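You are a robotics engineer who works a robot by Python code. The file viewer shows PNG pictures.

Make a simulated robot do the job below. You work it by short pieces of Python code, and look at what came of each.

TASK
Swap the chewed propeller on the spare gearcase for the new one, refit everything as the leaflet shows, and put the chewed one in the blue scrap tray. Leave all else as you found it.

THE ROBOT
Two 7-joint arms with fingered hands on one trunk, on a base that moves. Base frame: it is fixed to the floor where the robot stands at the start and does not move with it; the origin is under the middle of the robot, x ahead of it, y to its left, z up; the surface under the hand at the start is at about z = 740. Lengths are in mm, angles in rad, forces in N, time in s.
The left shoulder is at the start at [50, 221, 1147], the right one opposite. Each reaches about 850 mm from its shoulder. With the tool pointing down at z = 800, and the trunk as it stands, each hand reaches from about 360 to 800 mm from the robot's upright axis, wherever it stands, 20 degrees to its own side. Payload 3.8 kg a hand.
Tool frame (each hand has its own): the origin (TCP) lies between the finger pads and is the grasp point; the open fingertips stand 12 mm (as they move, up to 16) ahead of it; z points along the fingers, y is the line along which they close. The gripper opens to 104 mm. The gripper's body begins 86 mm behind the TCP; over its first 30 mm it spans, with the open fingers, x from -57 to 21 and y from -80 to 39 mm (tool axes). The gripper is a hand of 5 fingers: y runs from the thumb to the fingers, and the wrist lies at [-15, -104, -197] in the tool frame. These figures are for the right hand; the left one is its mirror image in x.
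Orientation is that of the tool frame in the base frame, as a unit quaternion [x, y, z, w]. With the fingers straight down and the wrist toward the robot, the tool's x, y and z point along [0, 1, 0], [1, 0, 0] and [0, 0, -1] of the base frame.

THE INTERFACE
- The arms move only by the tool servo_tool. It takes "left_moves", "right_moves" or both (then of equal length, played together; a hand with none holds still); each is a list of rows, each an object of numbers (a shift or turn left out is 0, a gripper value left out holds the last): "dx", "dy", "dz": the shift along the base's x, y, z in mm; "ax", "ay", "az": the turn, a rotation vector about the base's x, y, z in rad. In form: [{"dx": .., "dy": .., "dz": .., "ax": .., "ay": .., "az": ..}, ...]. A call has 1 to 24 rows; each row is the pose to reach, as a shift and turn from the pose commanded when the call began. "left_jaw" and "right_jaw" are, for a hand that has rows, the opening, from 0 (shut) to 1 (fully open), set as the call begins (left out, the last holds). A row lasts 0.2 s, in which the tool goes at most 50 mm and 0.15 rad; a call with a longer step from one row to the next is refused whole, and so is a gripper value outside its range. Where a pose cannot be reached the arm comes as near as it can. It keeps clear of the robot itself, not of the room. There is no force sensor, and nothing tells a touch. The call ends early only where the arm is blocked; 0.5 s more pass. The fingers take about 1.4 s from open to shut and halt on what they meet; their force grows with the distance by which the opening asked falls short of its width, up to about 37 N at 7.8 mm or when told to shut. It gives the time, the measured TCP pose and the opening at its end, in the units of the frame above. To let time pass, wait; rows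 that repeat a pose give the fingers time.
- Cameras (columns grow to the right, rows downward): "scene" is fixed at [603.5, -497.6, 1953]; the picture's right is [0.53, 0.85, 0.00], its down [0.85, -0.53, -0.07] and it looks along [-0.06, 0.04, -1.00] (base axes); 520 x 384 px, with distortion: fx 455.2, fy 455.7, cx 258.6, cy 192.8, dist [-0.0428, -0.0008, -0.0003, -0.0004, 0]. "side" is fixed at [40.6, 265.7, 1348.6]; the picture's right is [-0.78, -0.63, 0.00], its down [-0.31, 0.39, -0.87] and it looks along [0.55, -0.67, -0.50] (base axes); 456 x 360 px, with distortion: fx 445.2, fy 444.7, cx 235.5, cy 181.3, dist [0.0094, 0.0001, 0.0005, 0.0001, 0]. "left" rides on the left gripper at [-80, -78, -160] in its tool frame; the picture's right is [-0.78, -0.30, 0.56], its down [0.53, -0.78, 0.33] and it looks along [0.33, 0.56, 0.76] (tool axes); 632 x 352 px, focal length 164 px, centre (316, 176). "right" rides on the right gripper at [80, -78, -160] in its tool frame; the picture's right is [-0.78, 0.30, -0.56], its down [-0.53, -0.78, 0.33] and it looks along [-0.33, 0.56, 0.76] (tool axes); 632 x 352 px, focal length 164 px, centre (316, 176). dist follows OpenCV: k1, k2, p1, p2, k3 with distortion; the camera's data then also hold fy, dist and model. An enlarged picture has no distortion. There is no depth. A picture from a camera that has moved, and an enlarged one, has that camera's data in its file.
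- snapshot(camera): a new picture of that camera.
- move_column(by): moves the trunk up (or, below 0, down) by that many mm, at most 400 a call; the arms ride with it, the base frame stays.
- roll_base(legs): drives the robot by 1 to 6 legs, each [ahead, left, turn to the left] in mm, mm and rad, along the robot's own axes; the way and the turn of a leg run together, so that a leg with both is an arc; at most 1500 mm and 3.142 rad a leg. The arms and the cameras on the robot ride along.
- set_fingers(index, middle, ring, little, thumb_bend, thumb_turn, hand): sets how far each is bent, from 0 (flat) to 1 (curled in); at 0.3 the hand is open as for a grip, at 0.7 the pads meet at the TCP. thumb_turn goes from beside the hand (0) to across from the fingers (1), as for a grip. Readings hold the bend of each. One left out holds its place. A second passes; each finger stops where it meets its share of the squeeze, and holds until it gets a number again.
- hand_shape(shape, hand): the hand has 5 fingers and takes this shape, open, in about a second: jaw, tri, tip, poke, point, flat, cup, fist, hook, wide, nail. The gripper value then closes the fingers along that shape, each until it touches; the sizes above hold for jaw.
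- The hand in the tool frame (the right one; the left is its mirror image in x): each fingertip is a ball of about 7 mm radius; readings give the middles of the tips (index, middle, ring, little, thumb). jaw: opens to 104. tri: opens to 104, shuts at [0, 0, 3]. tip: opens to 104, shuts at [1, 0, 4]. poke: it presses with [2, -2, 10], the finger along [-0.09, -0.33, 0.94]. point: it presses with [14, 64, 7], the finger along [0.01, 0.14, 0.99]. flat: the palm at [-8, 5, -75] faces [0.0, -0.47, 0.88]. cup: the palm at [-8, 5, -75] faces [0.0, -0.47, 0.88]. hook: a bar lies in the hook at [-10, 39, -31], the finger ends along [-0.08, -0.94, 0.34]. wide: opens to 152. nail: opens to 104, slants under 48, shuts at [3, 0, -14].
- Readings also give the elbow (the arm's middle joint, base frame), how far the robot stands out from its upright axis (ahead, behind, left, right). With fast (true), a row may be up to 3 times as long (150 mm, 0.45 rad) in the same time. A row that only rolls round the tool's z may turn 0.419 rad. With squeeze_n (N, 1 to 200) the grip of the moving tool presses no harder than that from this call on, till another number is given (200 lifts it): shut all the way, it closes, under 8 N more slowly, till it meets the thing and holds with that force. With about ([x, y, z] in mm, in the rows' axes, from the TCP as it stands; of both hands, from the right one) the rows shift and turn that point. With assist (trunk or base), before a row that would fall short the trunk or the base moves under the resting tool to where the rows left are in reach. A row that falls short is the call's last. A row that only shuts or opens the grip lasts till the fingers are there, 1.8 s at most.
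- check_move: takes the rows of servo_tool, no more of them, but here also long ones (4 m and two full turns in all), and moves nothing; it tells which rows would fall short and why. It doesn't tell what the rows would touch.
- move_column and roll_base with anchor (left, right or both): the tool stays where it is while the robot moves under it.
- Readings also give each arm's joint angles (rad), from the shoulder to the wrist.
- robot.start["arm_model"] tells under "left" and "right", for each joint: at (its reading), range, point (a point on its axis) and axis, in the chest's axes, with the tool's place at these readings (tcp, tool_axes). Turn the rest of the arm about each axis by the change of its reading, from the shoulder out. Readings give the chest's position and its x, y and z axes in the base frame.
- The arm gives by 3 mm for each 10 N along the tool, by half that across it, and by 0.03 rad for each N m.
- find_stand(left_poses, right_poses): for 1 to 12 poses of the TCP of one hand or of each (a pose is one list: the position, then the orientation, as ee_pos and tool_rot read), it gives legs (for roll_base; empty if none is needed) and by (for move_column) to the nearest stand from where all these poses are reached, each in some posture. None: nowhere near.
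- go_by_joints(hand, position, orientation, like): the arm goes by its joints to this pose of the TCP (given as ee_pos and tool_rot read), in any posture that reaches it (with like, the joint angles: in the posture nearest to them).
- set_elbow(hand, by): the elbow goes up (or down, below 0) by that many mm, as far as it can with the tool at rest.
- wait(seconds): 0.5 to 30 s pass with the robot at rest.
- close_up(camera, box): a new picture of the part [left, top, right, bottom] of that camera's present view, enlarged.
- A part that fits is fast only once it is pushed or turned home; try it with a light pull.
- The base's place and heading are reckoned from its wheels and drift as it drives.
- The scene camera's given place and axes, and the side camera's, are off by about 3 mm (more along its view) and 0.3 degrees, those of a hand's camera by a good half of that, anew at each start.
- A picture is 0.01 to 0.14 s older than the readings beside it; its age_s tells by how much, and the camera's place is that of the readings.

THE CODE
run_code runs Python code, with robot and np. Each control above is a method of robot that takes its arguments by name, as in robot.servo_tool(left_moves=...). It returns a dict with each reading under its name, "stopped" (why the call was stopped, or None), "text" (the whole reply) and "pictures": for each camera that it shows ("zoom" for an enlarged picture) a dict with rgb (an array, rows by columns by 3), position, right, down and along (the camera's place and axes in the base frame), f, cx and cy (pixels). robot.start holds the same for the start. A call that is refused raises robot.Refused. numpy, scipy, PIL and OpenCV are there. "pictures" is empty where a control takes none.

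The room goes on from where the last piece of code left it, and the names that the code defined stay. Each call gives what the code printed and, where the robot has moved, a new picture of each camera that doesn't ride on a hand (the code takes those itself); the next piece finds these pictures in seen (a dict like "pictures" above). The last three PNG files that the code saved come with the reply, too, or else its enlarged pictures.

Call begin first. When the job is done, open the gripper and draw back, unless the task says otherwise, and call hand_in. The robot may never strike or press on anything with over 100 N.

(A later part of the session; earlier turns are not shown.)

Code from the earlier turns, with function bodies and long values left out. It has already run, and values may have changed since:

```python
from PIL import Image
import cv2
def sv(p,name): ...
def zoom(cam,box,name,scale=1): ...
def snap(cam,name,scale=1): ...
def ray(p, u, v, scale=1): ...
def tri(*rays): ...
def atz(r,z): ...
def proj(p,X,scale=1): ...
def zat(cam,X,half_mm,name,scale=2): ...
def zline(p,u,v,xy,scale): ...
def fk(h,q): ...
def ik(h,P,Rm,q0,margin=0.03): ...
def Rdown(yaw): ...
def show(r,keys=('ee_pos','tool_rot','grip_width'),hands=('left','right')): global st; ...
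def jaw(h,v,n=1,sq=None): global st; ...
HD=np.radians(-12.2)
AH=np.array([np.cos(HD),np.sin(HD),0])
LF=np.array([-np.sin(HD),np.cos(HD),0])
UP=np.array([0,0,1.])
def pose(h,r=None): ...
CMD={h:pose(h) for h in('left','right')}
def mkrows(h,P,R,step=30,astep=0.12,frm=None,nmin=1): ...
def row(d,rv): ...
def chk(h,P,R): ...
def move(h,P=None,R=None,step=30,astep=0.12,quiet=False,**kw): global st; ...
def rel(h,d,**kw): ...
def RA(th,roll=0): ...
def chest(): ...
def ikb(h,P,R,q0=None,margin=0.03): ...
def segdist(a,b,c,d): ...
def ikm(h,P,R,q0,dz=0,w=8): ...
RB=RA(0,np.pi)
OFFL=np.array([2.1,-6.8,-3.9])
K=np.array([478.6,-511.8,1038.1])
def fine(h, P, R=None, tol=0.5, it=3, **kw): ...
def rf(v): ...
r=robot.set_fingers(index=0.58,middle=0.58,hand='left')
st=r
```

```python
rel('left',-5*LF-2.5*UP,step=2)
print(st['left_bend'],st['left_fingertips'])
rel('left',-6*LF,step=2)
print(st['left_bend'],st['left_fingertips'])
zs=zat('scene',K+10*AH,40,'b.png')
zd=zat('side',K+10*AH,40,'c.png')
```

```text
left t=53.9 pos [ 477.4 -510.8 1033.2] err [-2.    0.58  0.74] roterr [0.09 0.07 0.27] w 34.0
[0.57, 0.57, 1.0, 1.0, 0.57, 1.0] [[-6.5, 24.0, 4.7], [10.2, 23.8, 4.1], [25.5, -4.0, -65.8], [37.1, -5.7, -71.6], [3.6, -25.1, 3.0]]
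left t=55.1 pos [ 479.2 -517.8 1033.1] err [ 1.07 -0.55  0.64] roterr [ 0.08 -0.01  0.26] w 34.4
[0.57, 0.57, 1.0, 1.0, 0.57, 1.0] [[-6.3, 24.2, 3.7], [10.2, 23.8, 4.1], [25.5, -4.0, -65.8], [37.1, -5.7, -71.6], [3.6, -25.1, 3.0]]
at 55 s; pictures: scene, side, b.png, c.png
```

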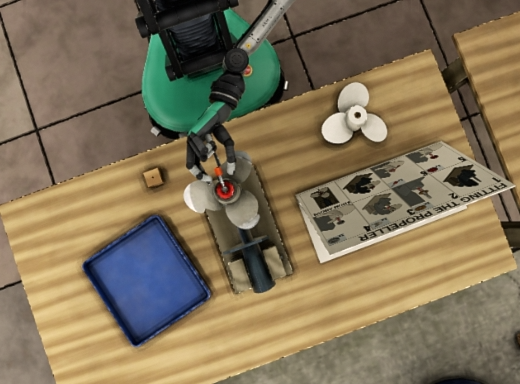

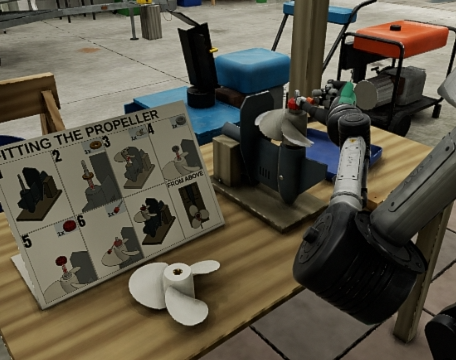

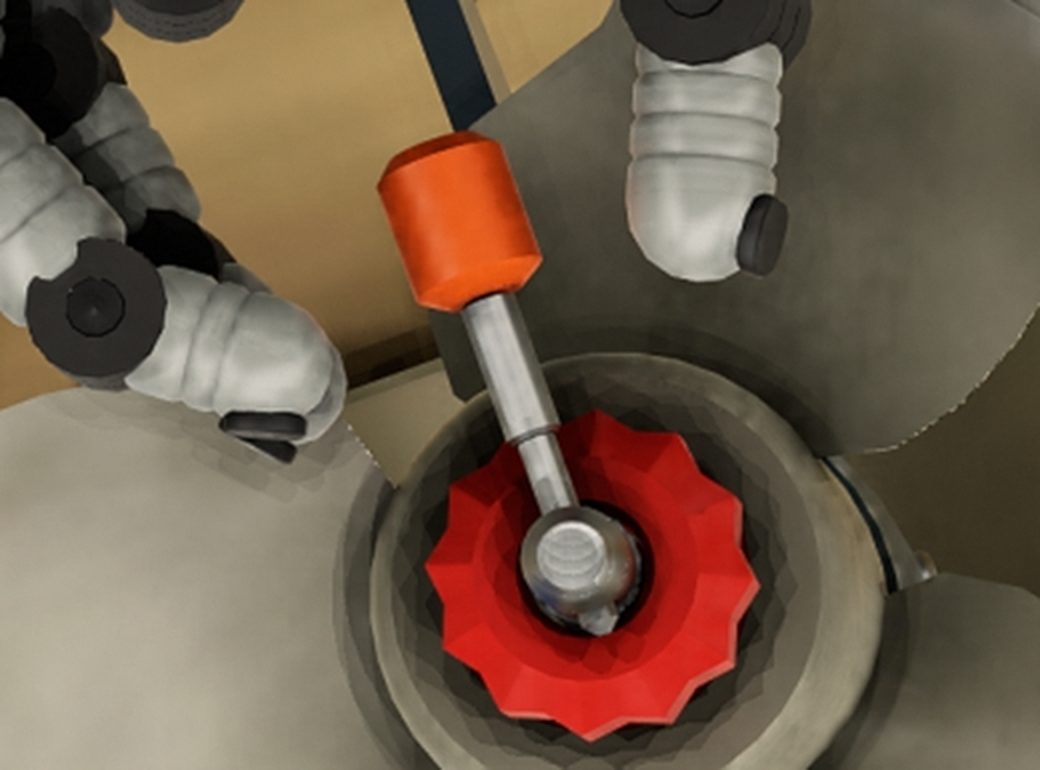

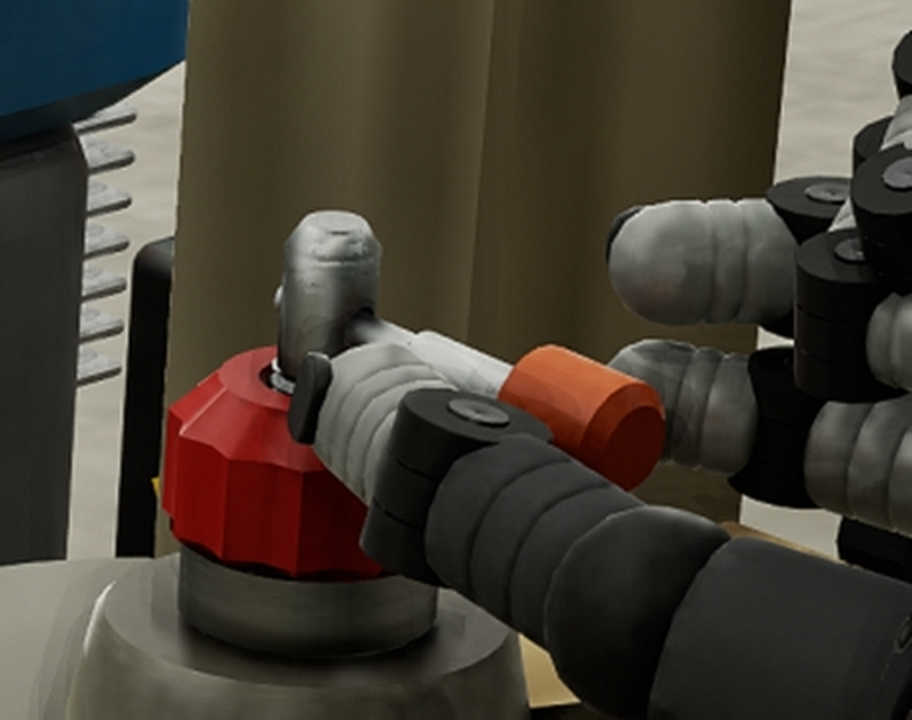

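```python
K2,e=tri(ray(zs,460,220,2),ray(zd,584,417,2)); print(rf(K2-K),e)
rel('left',-45*AH,step=10)
r=robot.hand_shape(shape='tip',hand='left'); st=r
r=jaw('left',0.28); print(r['left_fingertips'])
r=robot.wait(seconds=0.5); st=r; print(r['left_fingertips'])
G=K2+OFFL-2.5*AH+0.5*LF
move('left',G-15*AH,RB,step=10)
move('left',G,RB,step=4)
zs=zat('scene',K+0*AH,40,'b.png')
zd=zat('side',K+0*AH,40,'c.png')
print(st['left_fingertips'])
```

```text
[-8.8  -0.1  -1.56] [0.21, 0.21]
left t=56.6 pos [ 432.8 -509.2 1032.7] err [-1.35 -1.46  0.24] roterr [0.01 0.08 0.19] w 34.4
[[0.0, 20.6, 3.3], [7.6, -4.3, -47.5], [24.9, -7.2, -55.3], [35.8, -8.1, -62.4], [0.7, -21.0, 2.6]]
[[0.0, 20.6, 3.3], [7.6, -4.3, -47.5], [24.9, -7.2, -55.3], [35.8, -8.1, -62.4], [0.7, -21.0, 2.6]]
left t=61.4 pos [ 453.6 -512.8 1033. ] err [-1.48 -0.15  0.36] roterr [-0.08  0.01  0.26] w 27.4
left t=62.6 pos [ 469.3 -515.7 1033.7] err [-0.44  0.12  1.06] roterr [-0.08  0.01  0.26] w 27.4
[[0.0, 20.6, 3.3], [7.6, -4.3, -47.5], [24.9, -7.2, -55.3], [35.8, -8.1, -62.4], [0.7, -21.0, 2.6]]
at 63 s; pictures: scene, side, b.png, c.png
```

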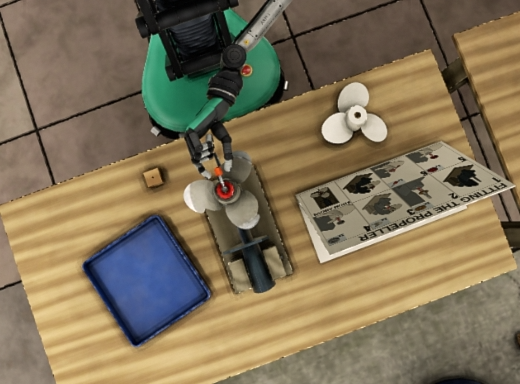

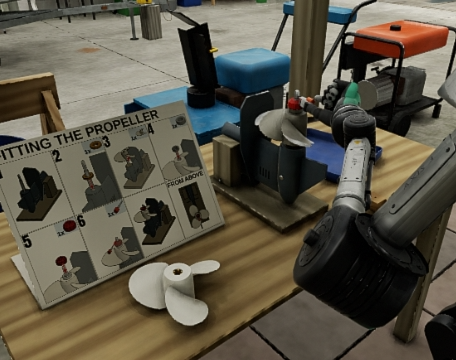

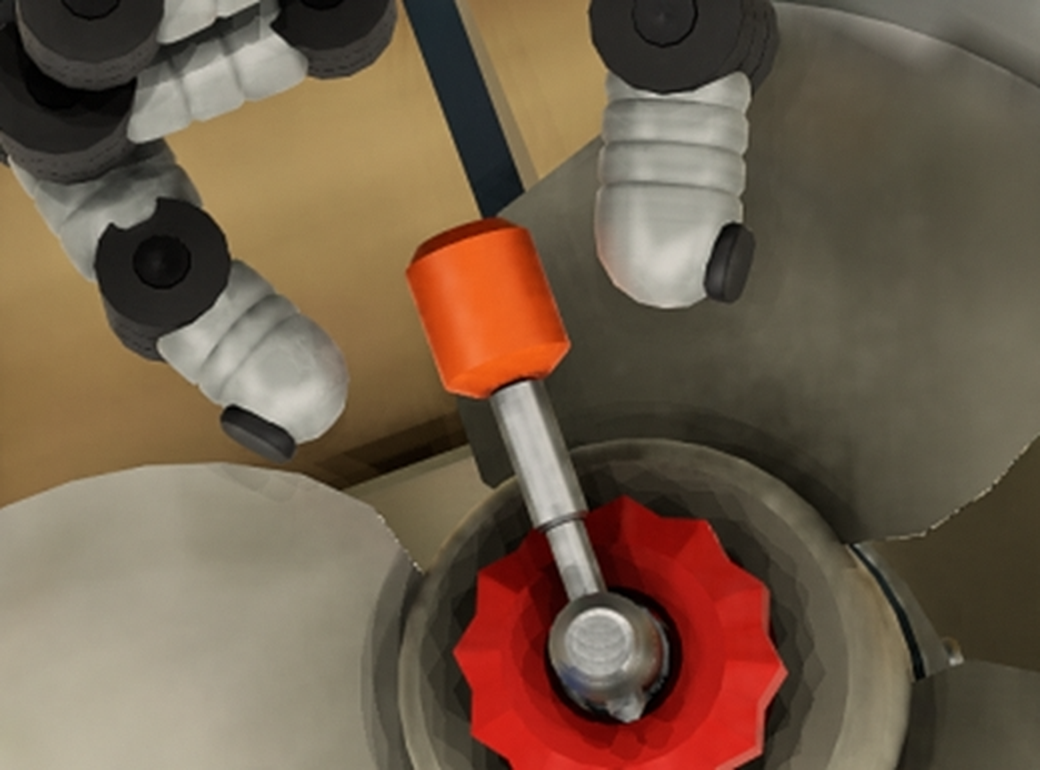

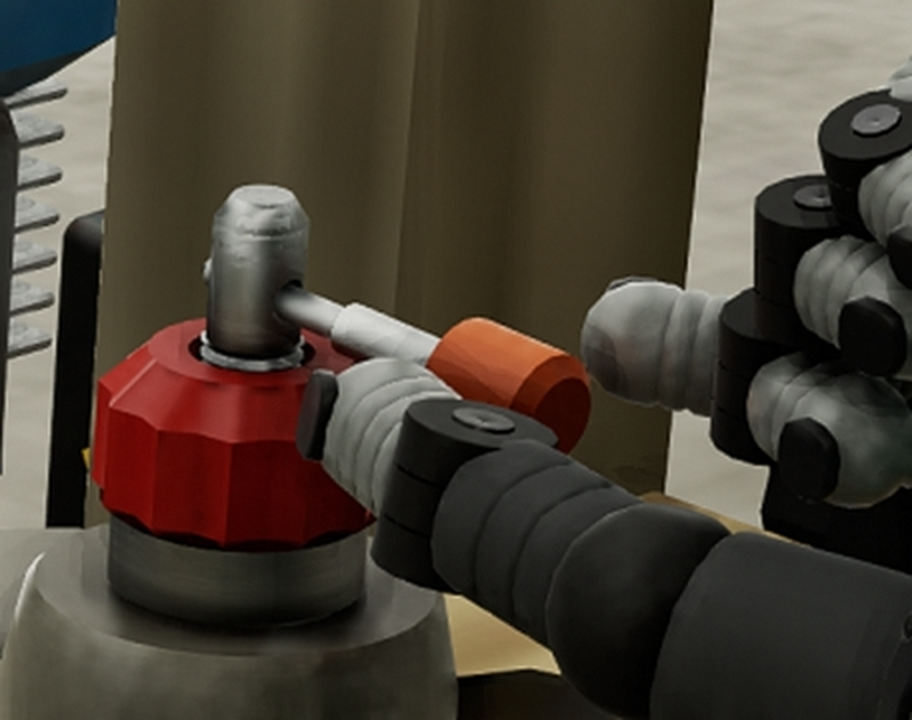

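```python
for i,a,b in [(0,(283,378),(643,341)),(4,(668,237),(387,422))]:
    X,e=tri(ray(zs,*a,2),ray(zd,*b,2)); print(i,rf(X-K2),e)
```

```text
0 [  0.18 -22.59   0.56] [0.6, 0.6]
4 [-0.42 20.19  0.83] [0.16, 0.16]
at 63 s; pictures: none, as the robot has not moved
```

```python
rel('left',1.3*LF+0.8*AH-0.5*UP)
r=jaw('left',0.0,sq=10); print(r['left_grip_width'],r['left_fingertips'],r['left_ee_pos'])
r=robot.wait(seconds=2); st=r; print(r['left_grip_width'],r['left_fingertips'],r['left_ee_pos'])
zs=zat('scene',K,40,'b.png')
zd=zat('side',K,40,'c.png')
zl=zat('left',K2+OFFL,35,'a.png')
```

```text
left t=62.9 pos [ 470.9 -515.7 1032.4] err [ 0.11 -0.98  0.26] roterr [-0.08  0.01  0.26] w 27.4
8.7 [[-0.4, 9.4, 4.5], [8.0, -3.2, -51.3], [25.3, -6.8, -60.1], [36.9, -7.1, -66.1], [-0.4, -12.7, 3.3]] [470.6, -514.7, 1031.7]
8.0 [[-0.4, 9.4, 4.5], [7.9, -1.6, -59.6], [24.6, -6.0, -64.3], [36.8, -5.3, -70.8], [-0.4, -12.7, 3.3]] [470.5, -514.7, 1031.7]
at 66 s; pictures: scene, side, b.png, c.png, a.png
```

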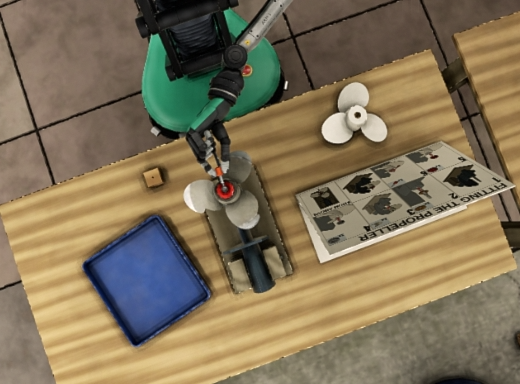

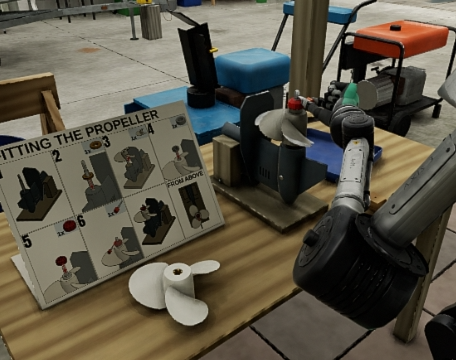

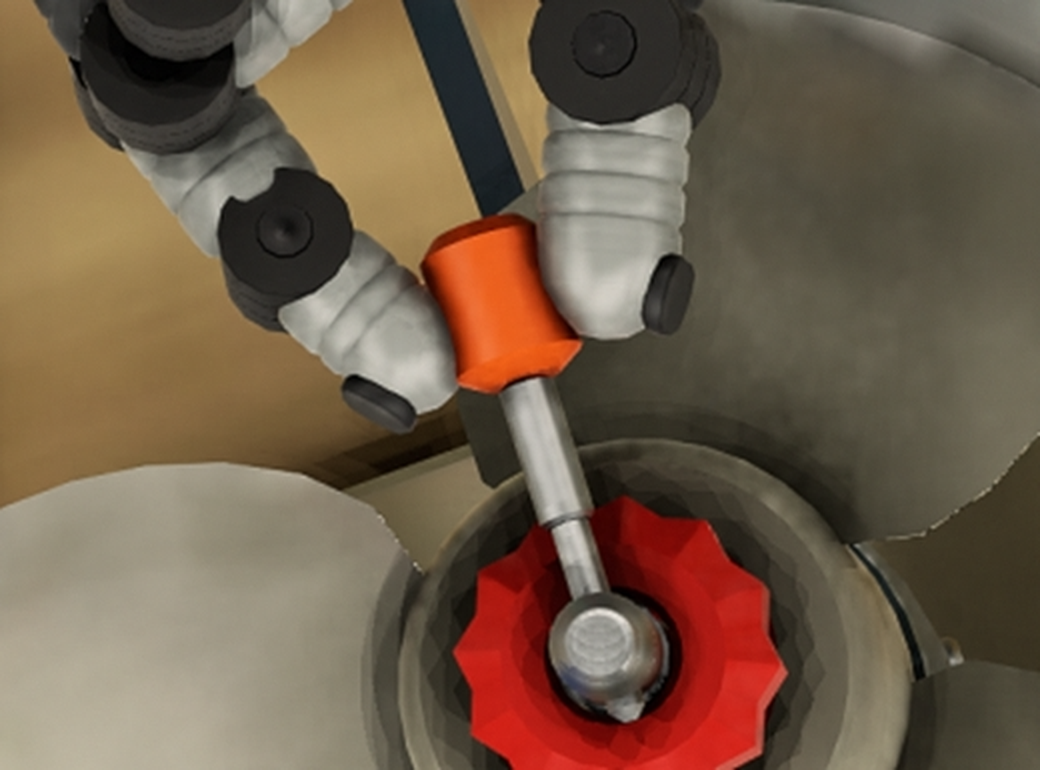

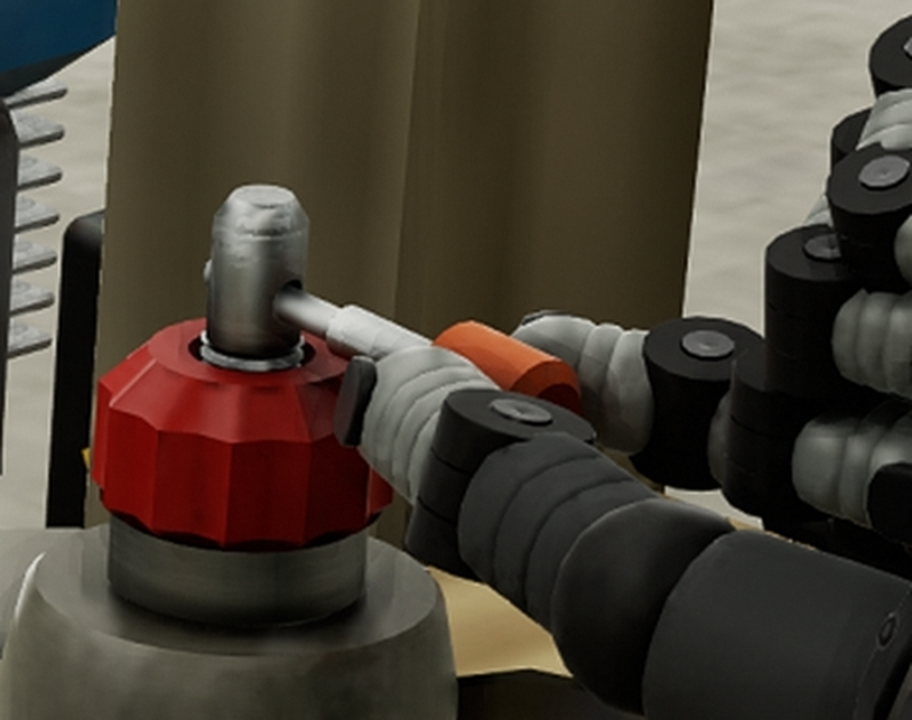

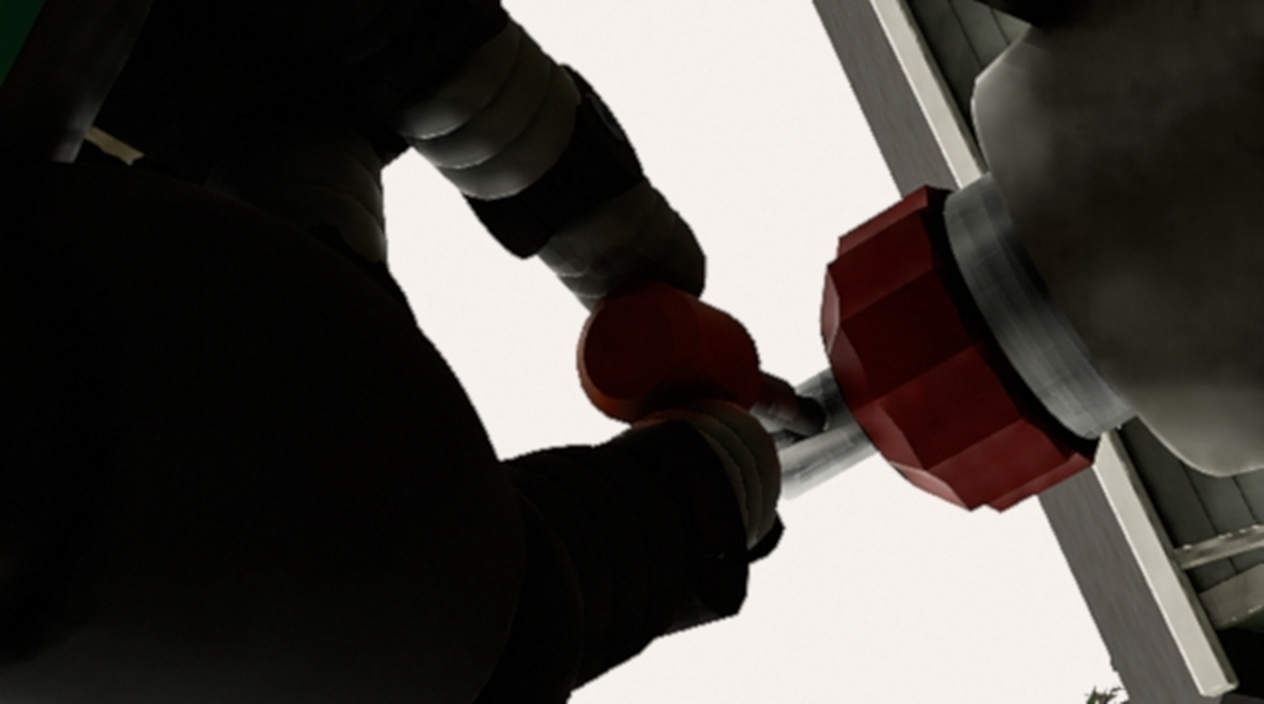

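```python
rel('left',2*UP-1*AH-0.7*LF,step=1)
rel('left',-9*AH,step=1.5)
print(st['left_fingertips'])
zs=zat('scene',K,40,'b.png')
zd=zat('side',K,40,'c.png')
```

```text
left t=67.5 pos [ 468.7 -515.5 1034.4] err [-0.97 -0.3   0.26] roterr [0.09 0.07 0.27] w 7.8
left t=68.9 pos [ 459.1 -513.4 1034.4] err [-1.77 -0.11  0.26] roterr [0.09 0.07 0.27] w 7.7
[[-0.4, 9.4, 4.5], [7.9, -1.6, -59.6], [24.6, -6.0, -64.3], [36.8, -5.3, -70.8], [-0.4, -12.7, 3.3]]
at 69 s; pictures: scene, side, b.png, c.png
```

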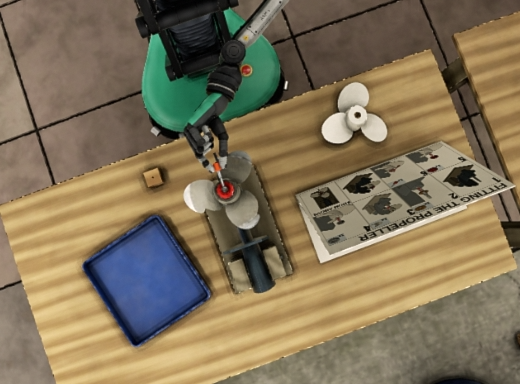

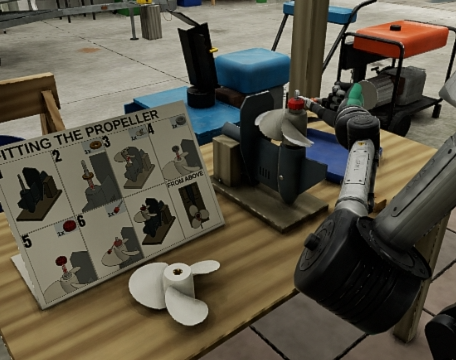

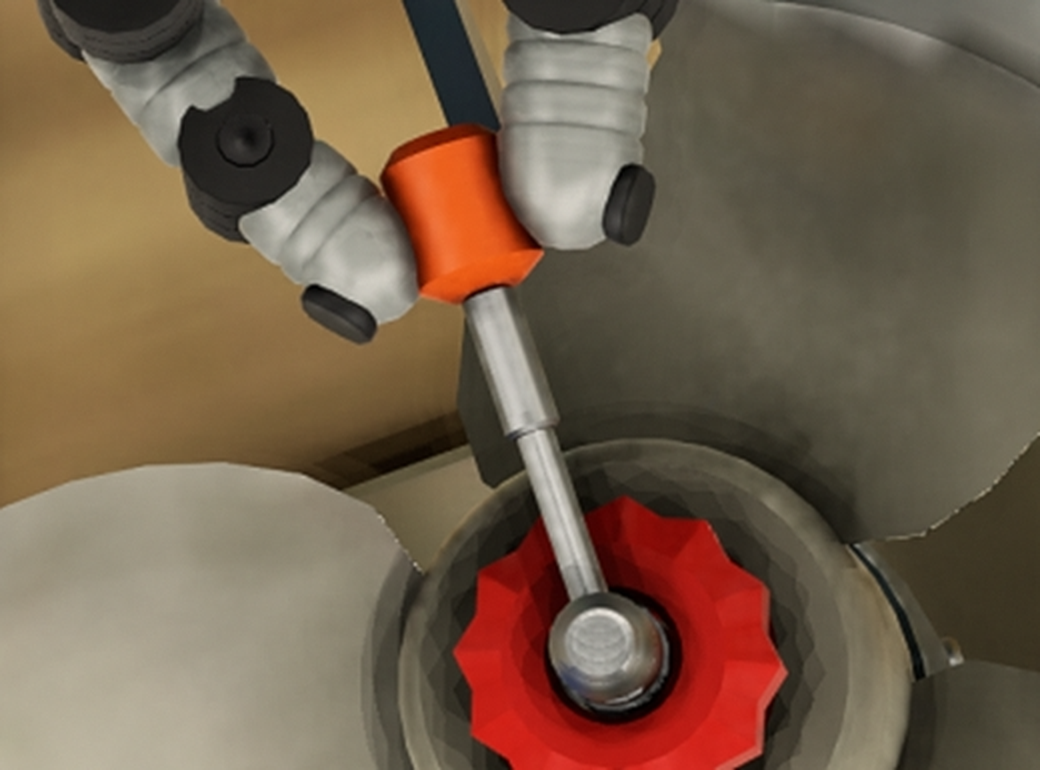

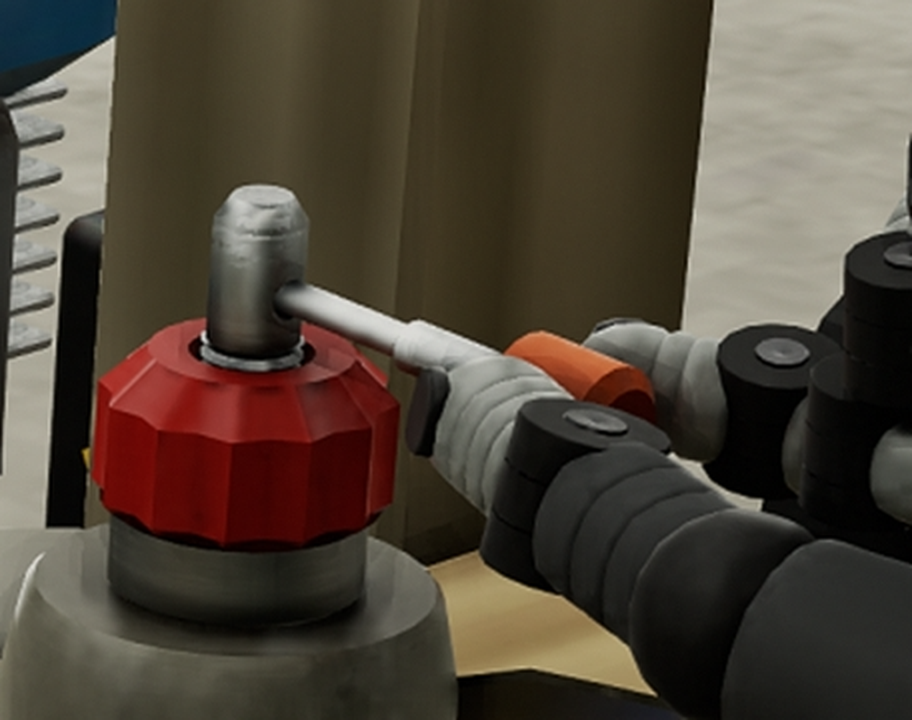

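```python
PIN_A=(pose('left'),CMD['left'])
rel('left',-10*AH,step=2)
print(st['left_fingertips'],st['left_joint angles'],st['left_elbow'])
PIN_OUT=(pose('left'),CMD['left'],st['left_joint angles'])
zs=zat('scene',K,40,'b.png')
zd=zat('side',K,40,'c.png')
zl=zat('left',pose('left')[0]+15*AH,35,'a.png')
ref_out=(zs,zd,zl)
```

```text
left t=70.3 pos [ 450.  -511.2 1034.3] err [-1.1  -0.02  0.16] roterr [-0.07  0.09  0.27] w 8.5
[[-0.9, 11.0, 3.2], [7.9, -1.6, -59.6], [25.5, -3.5, -65.8], [36.8, -5.3, -70.8], [-1.4, -12.9, 3.4]] [0.3, 0.452, -0.983, 1.859, -0.922, -0.367, -0.173] [151.2, -63.7, 1055.3]
at 70 s; pictures: scene, side, b.png, c.png, a.png
```

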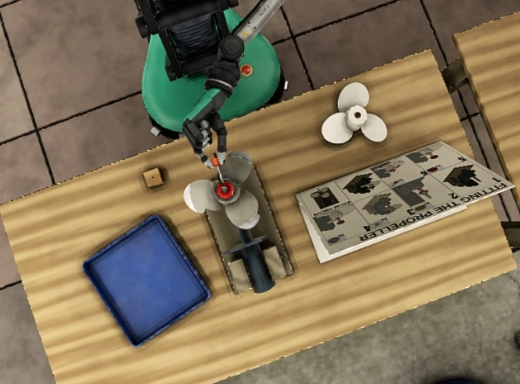

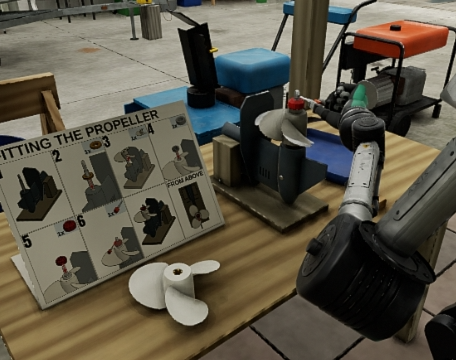

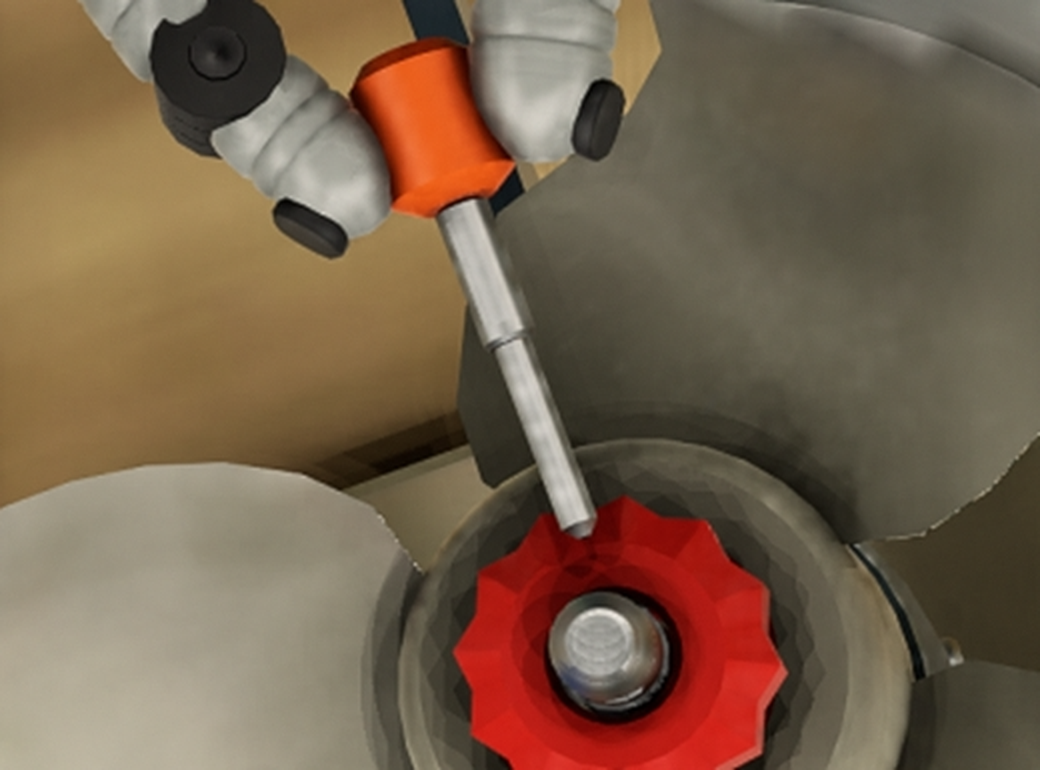

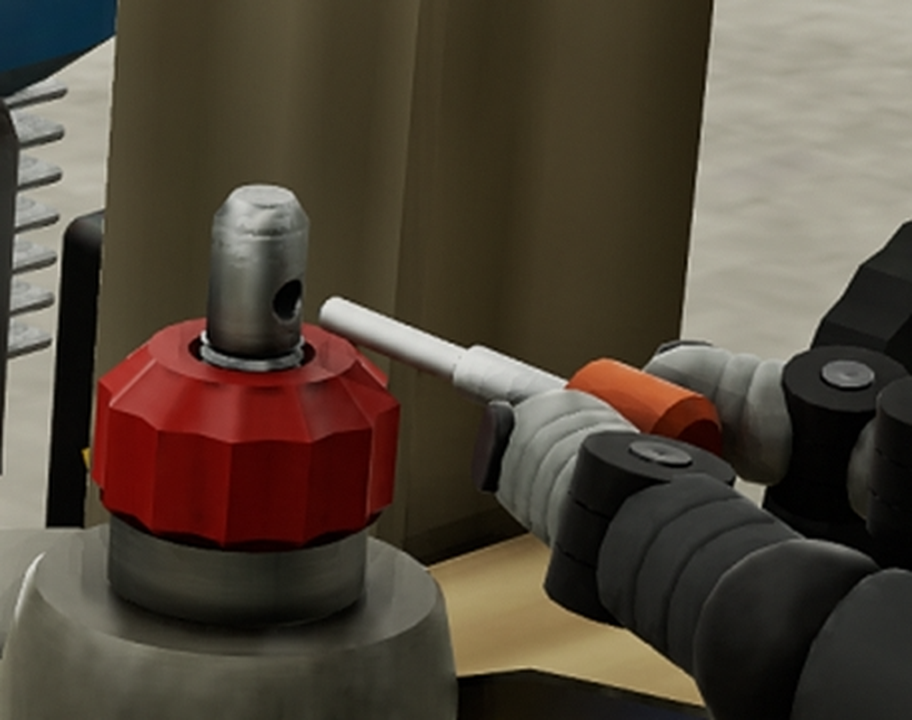

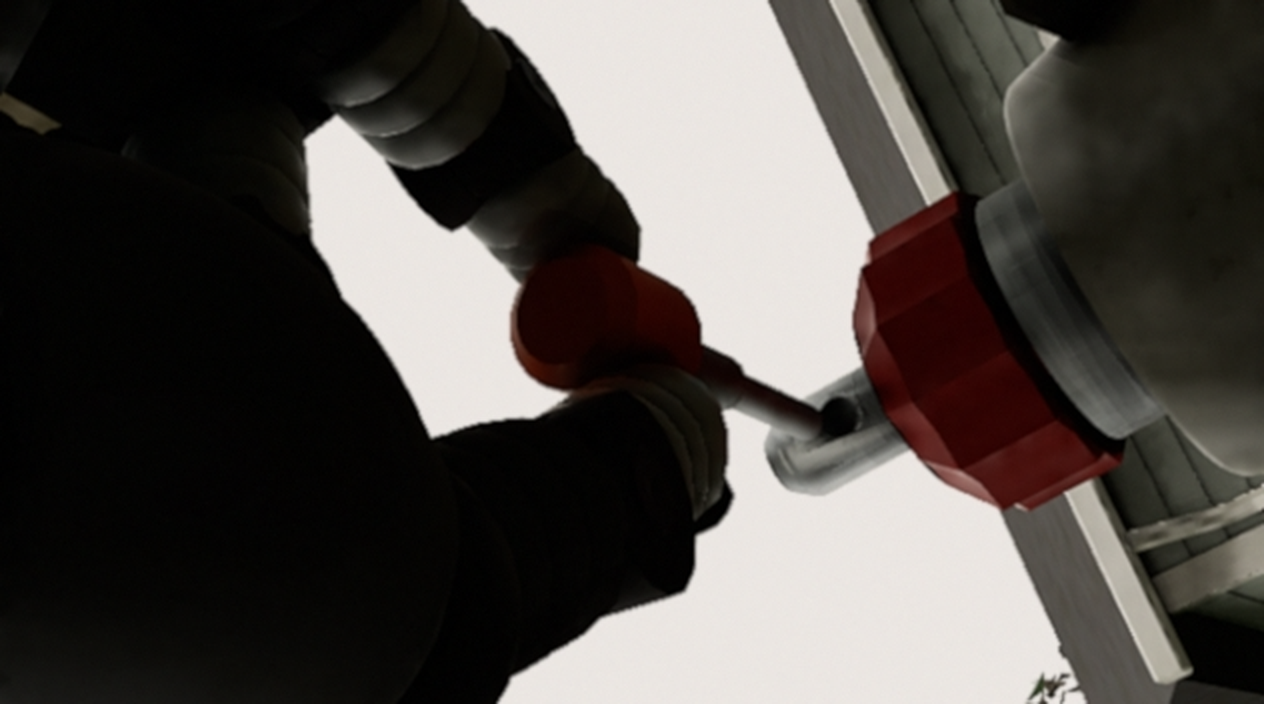

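```python
rel('left',-45*AH,step=12)
rel('left',130*LF-20*UP,step=20)
rel('left',15*AH-90*UP,step=20)
print(st['left_joint angles'],st['left_elbow'],st['left_fingertips'][0],st['left_fingertips'][4])
r=robot.hand_shape(shape='tri',hand='right'); st=r
CMD['right']=(CMD['right'][0],CMD['right'][1]); print(CMD['right'][0],pose('right')[0])
def RD(deg): return Rdown(HD+np.radians(deg))
S0=np.array([508.2,-518.3,0])
q=np.array(st['right_joint angles'])
for yaw in (0,-30,-60,-90,30,60,90,120,150):
    if yaw==30: q=q00
    q,e,(sh,el,wr)=ikm('right',S0+OFFL+[0,0,1022],RD(yaw),q)
    if yaw==0: q00=q
    print(yaw,q,round(e,1),el.round())
```

```text
left t=71.5 pos [ 407.2 -503.2 1035.1] err [ 0.09 -1.53  0.96] roterr [ 0.08 -0.01  0.26] w 8.1
left t=73.4 pos [ 434.  -375.2 1015.3] err [-0.59 -0.59  1.16] roterr [0.01 0.08 0.19] w 8.0
left t=74.9 pos [ 449.5 -379.5  924.9] err [ 0.25 -1.72  0.76] roterr [-0.09 -0.07  0.27] w 0.0
[0.162, 0.742, -1.0, 1.71, -2.039, -0.445, 1.061] [128.5, 16.1, 1087.5] [-4.0, 3.8, 3.8] [0.1, -6.8, 2.8]
[ 239.9 -889.1 1338.1] [ 239.4 -889.5 1338.4]
0 [ 1.24  0.51 -1.41  1.61  0.68 -1.27  1.17] 0.1 [ 170. -748. 1226.]
-30 [ 1.44  0.34 -1.66  1.47  0.8  -1.5   1.74] 0.2 [ 206. -708. 1269.]
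-60 [ 1.55  0.12 -1.83  1.18  1.09 -1.67  2.15] 0.3 [ 230. -648. 1295.]
-90 [ 1.5  -0.11 -1.82  0.71  1.26 -1.83  2.38] 0.5 [ 237. -580. 1282.]
30 [ 1.11  0.57 -1.22  1.57  0.91 -1.05  0.45] 0.0 [ 147. -762. 1203.]
60 [ 1.1   0.53 -1.13  1.38  1.34 -1.04 -0.36] 0.0 [ 154. -753. 1200.]
90 [ 1.19  0.38 -1.13  1.04  1.67 -1.28 -1.08] 0.1 [ 185. -718. 1215.]
120 [ 1.34  0.07 -1.21  0.44  1.79 -1.61 -1.76] 1.6 [ 227. -635. 1253.]
150 [ 1.4  -0.09 -1.28  0.23  1.71 -1.8  -2.27] 25.0 [ 236. -588. 1270.]
at 76 s; pictures: scene, side
```

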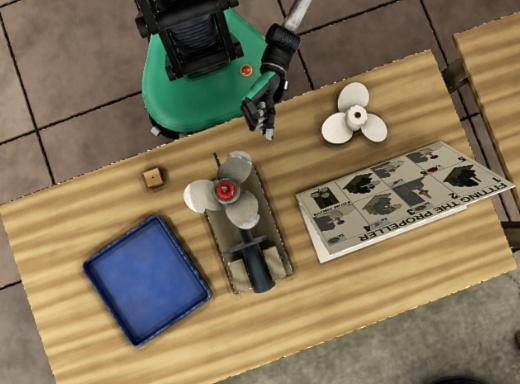

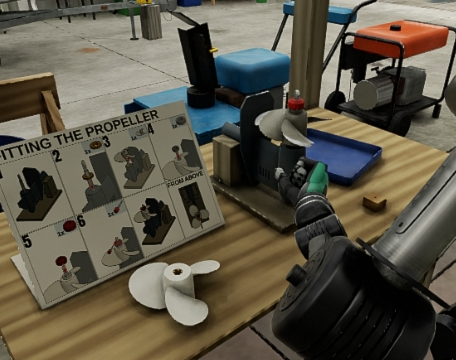

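```python
print(st['left_grip_width'],st['left_fingertips'],st['left_bend'])
zoom('scene',[215,70,315,170],'a.png',2)
snap('left','b.png',2)
zoom('side',[255,140,365,240],'c.png',2);
```

```text
0.0 [[-1.6, -0.7, 3.6], [8.9, -3.1, -53.5], [24.8, -6.8, -60.7], [35.5, -7.9, -66.4], [6.9, -1.1, 1.0]] [0.71, 0.96, 0.98, 0.99, 0.7, 1.0]
at 79 s; pictures: a.png, b.png, c.png
```

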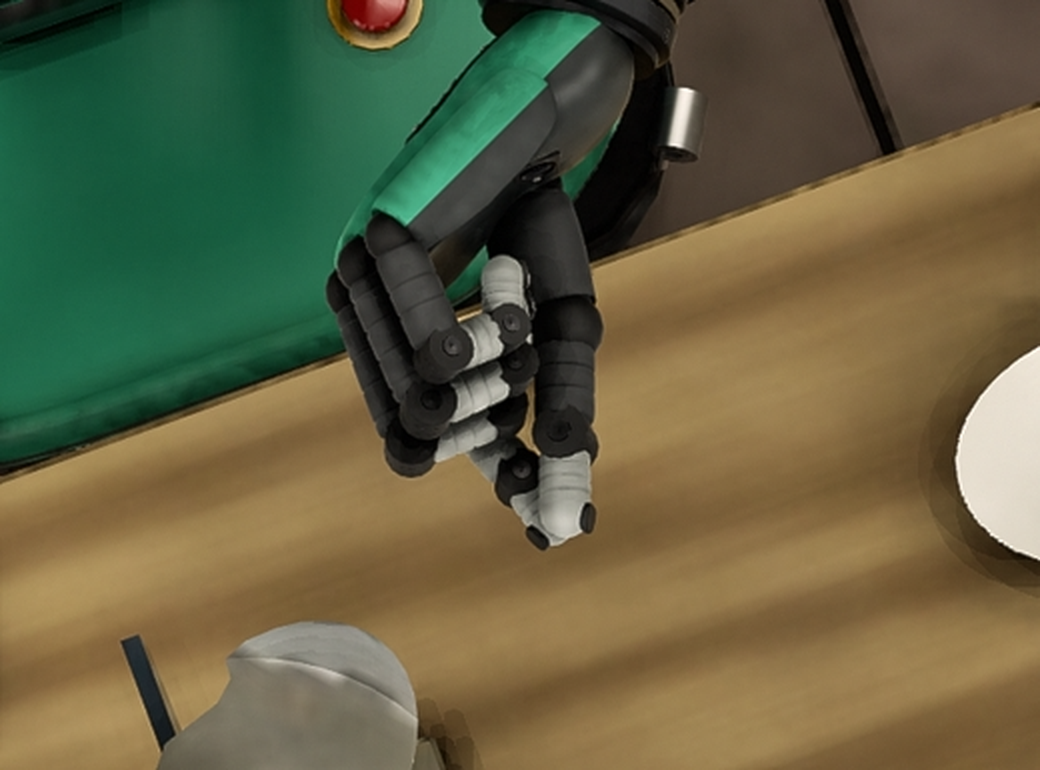

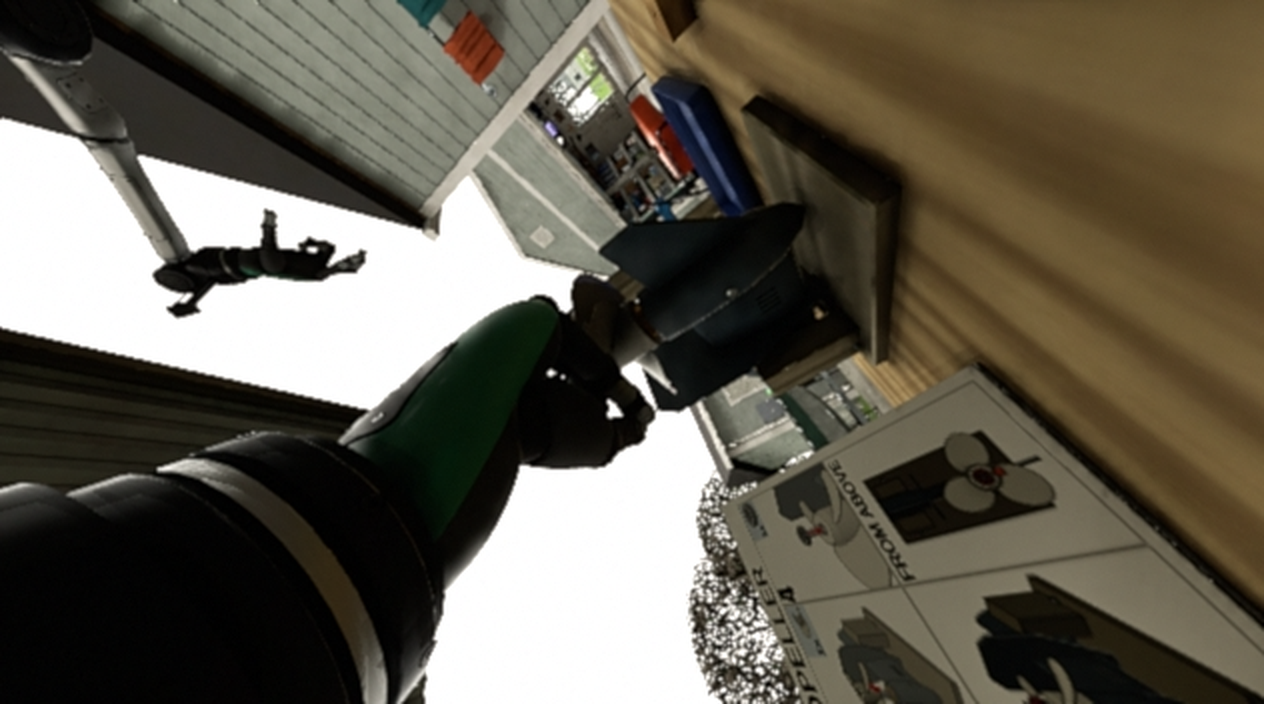

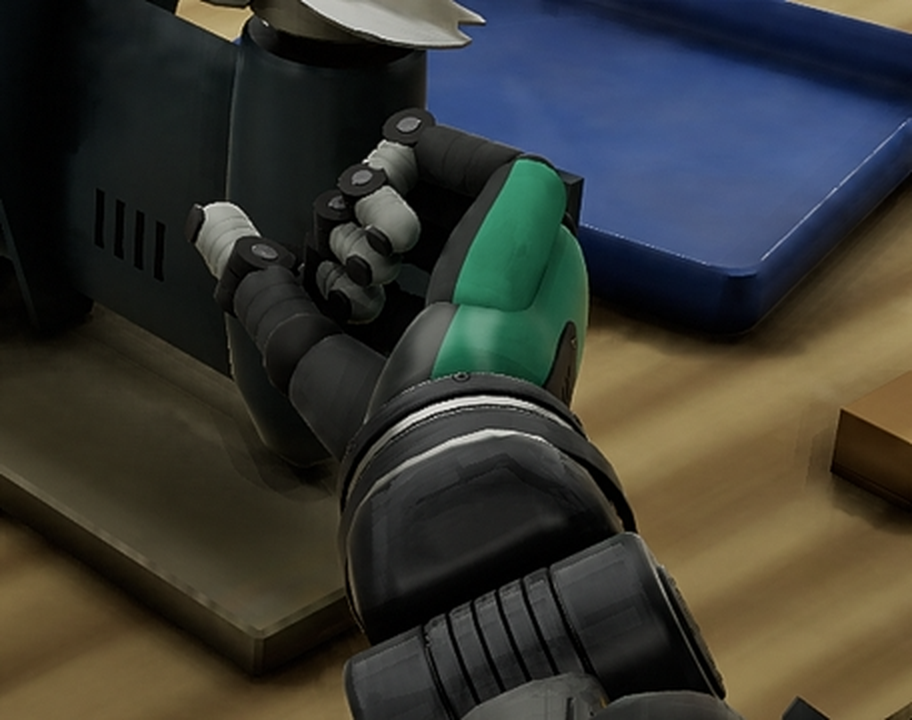

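```python
def orange(rgb):
    hsv=cv2.cvtColor(rgb,cv2.COLOR_RGB2HSV).astype(int)
    return ((hsv[...,0]>=4)&(hsv[...,0]<=12)&(hsv[...,1]>190)&(hsv[...,2]>70)).astype(np.uint8)
tiles=[]
for y0 in (0,128,256):
    rowi=[]
    for x0 in (0,173,347):
        p=robot.close_up(camera='scene',box=[x0,y0,x0+173,y0+128])['pictures']['zoom']
        rowi.append(p['rgb'])
        n,l,s,c=cv2.connectedComponentsWithStats(orange(p['rgb']))
        for i in range(1,n):
            if s[i,4]>8: print(x0,y0,s[i],c[i],atz(ray(p,*c[i]),754),atz(ray(p,*c[i]),7))
    tiles.append(np.hstack(rowi))
Image.fromarray(np.vstack(tiles)).save('a.png')
snap('right','b.png',2); snap('side','c.png',2);
```

```text
173 0 [215 198  15   6  26] [222.23 199.46] [ 225.65 -298.36  754.  ] [  -9.76 -174.23    7.  ]
173 0 [207 200   7  17  25] [208.96 206.84] [ 225.06 -312.16  754.  ] [ -10.71 -196.62    7.  ]
173 0 [224 211   9  13  19] [229.11 217.42] [ 243.04 -301.88  754.  ] [  18.47 -179.94    7.  ]
173 0 [209 218   9   6  14] [212.5  221.07] [ 237.93 -316.4   754.  ] [  10.18 -203.5     7.  ]
347 128 [139 163   9   5  35] [142.97 165.23] [ 703.45 -131.68  754.  ] [765.72  96.29   7.  ]
at 85 s; pictures: a.png, b.png, c.png
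```

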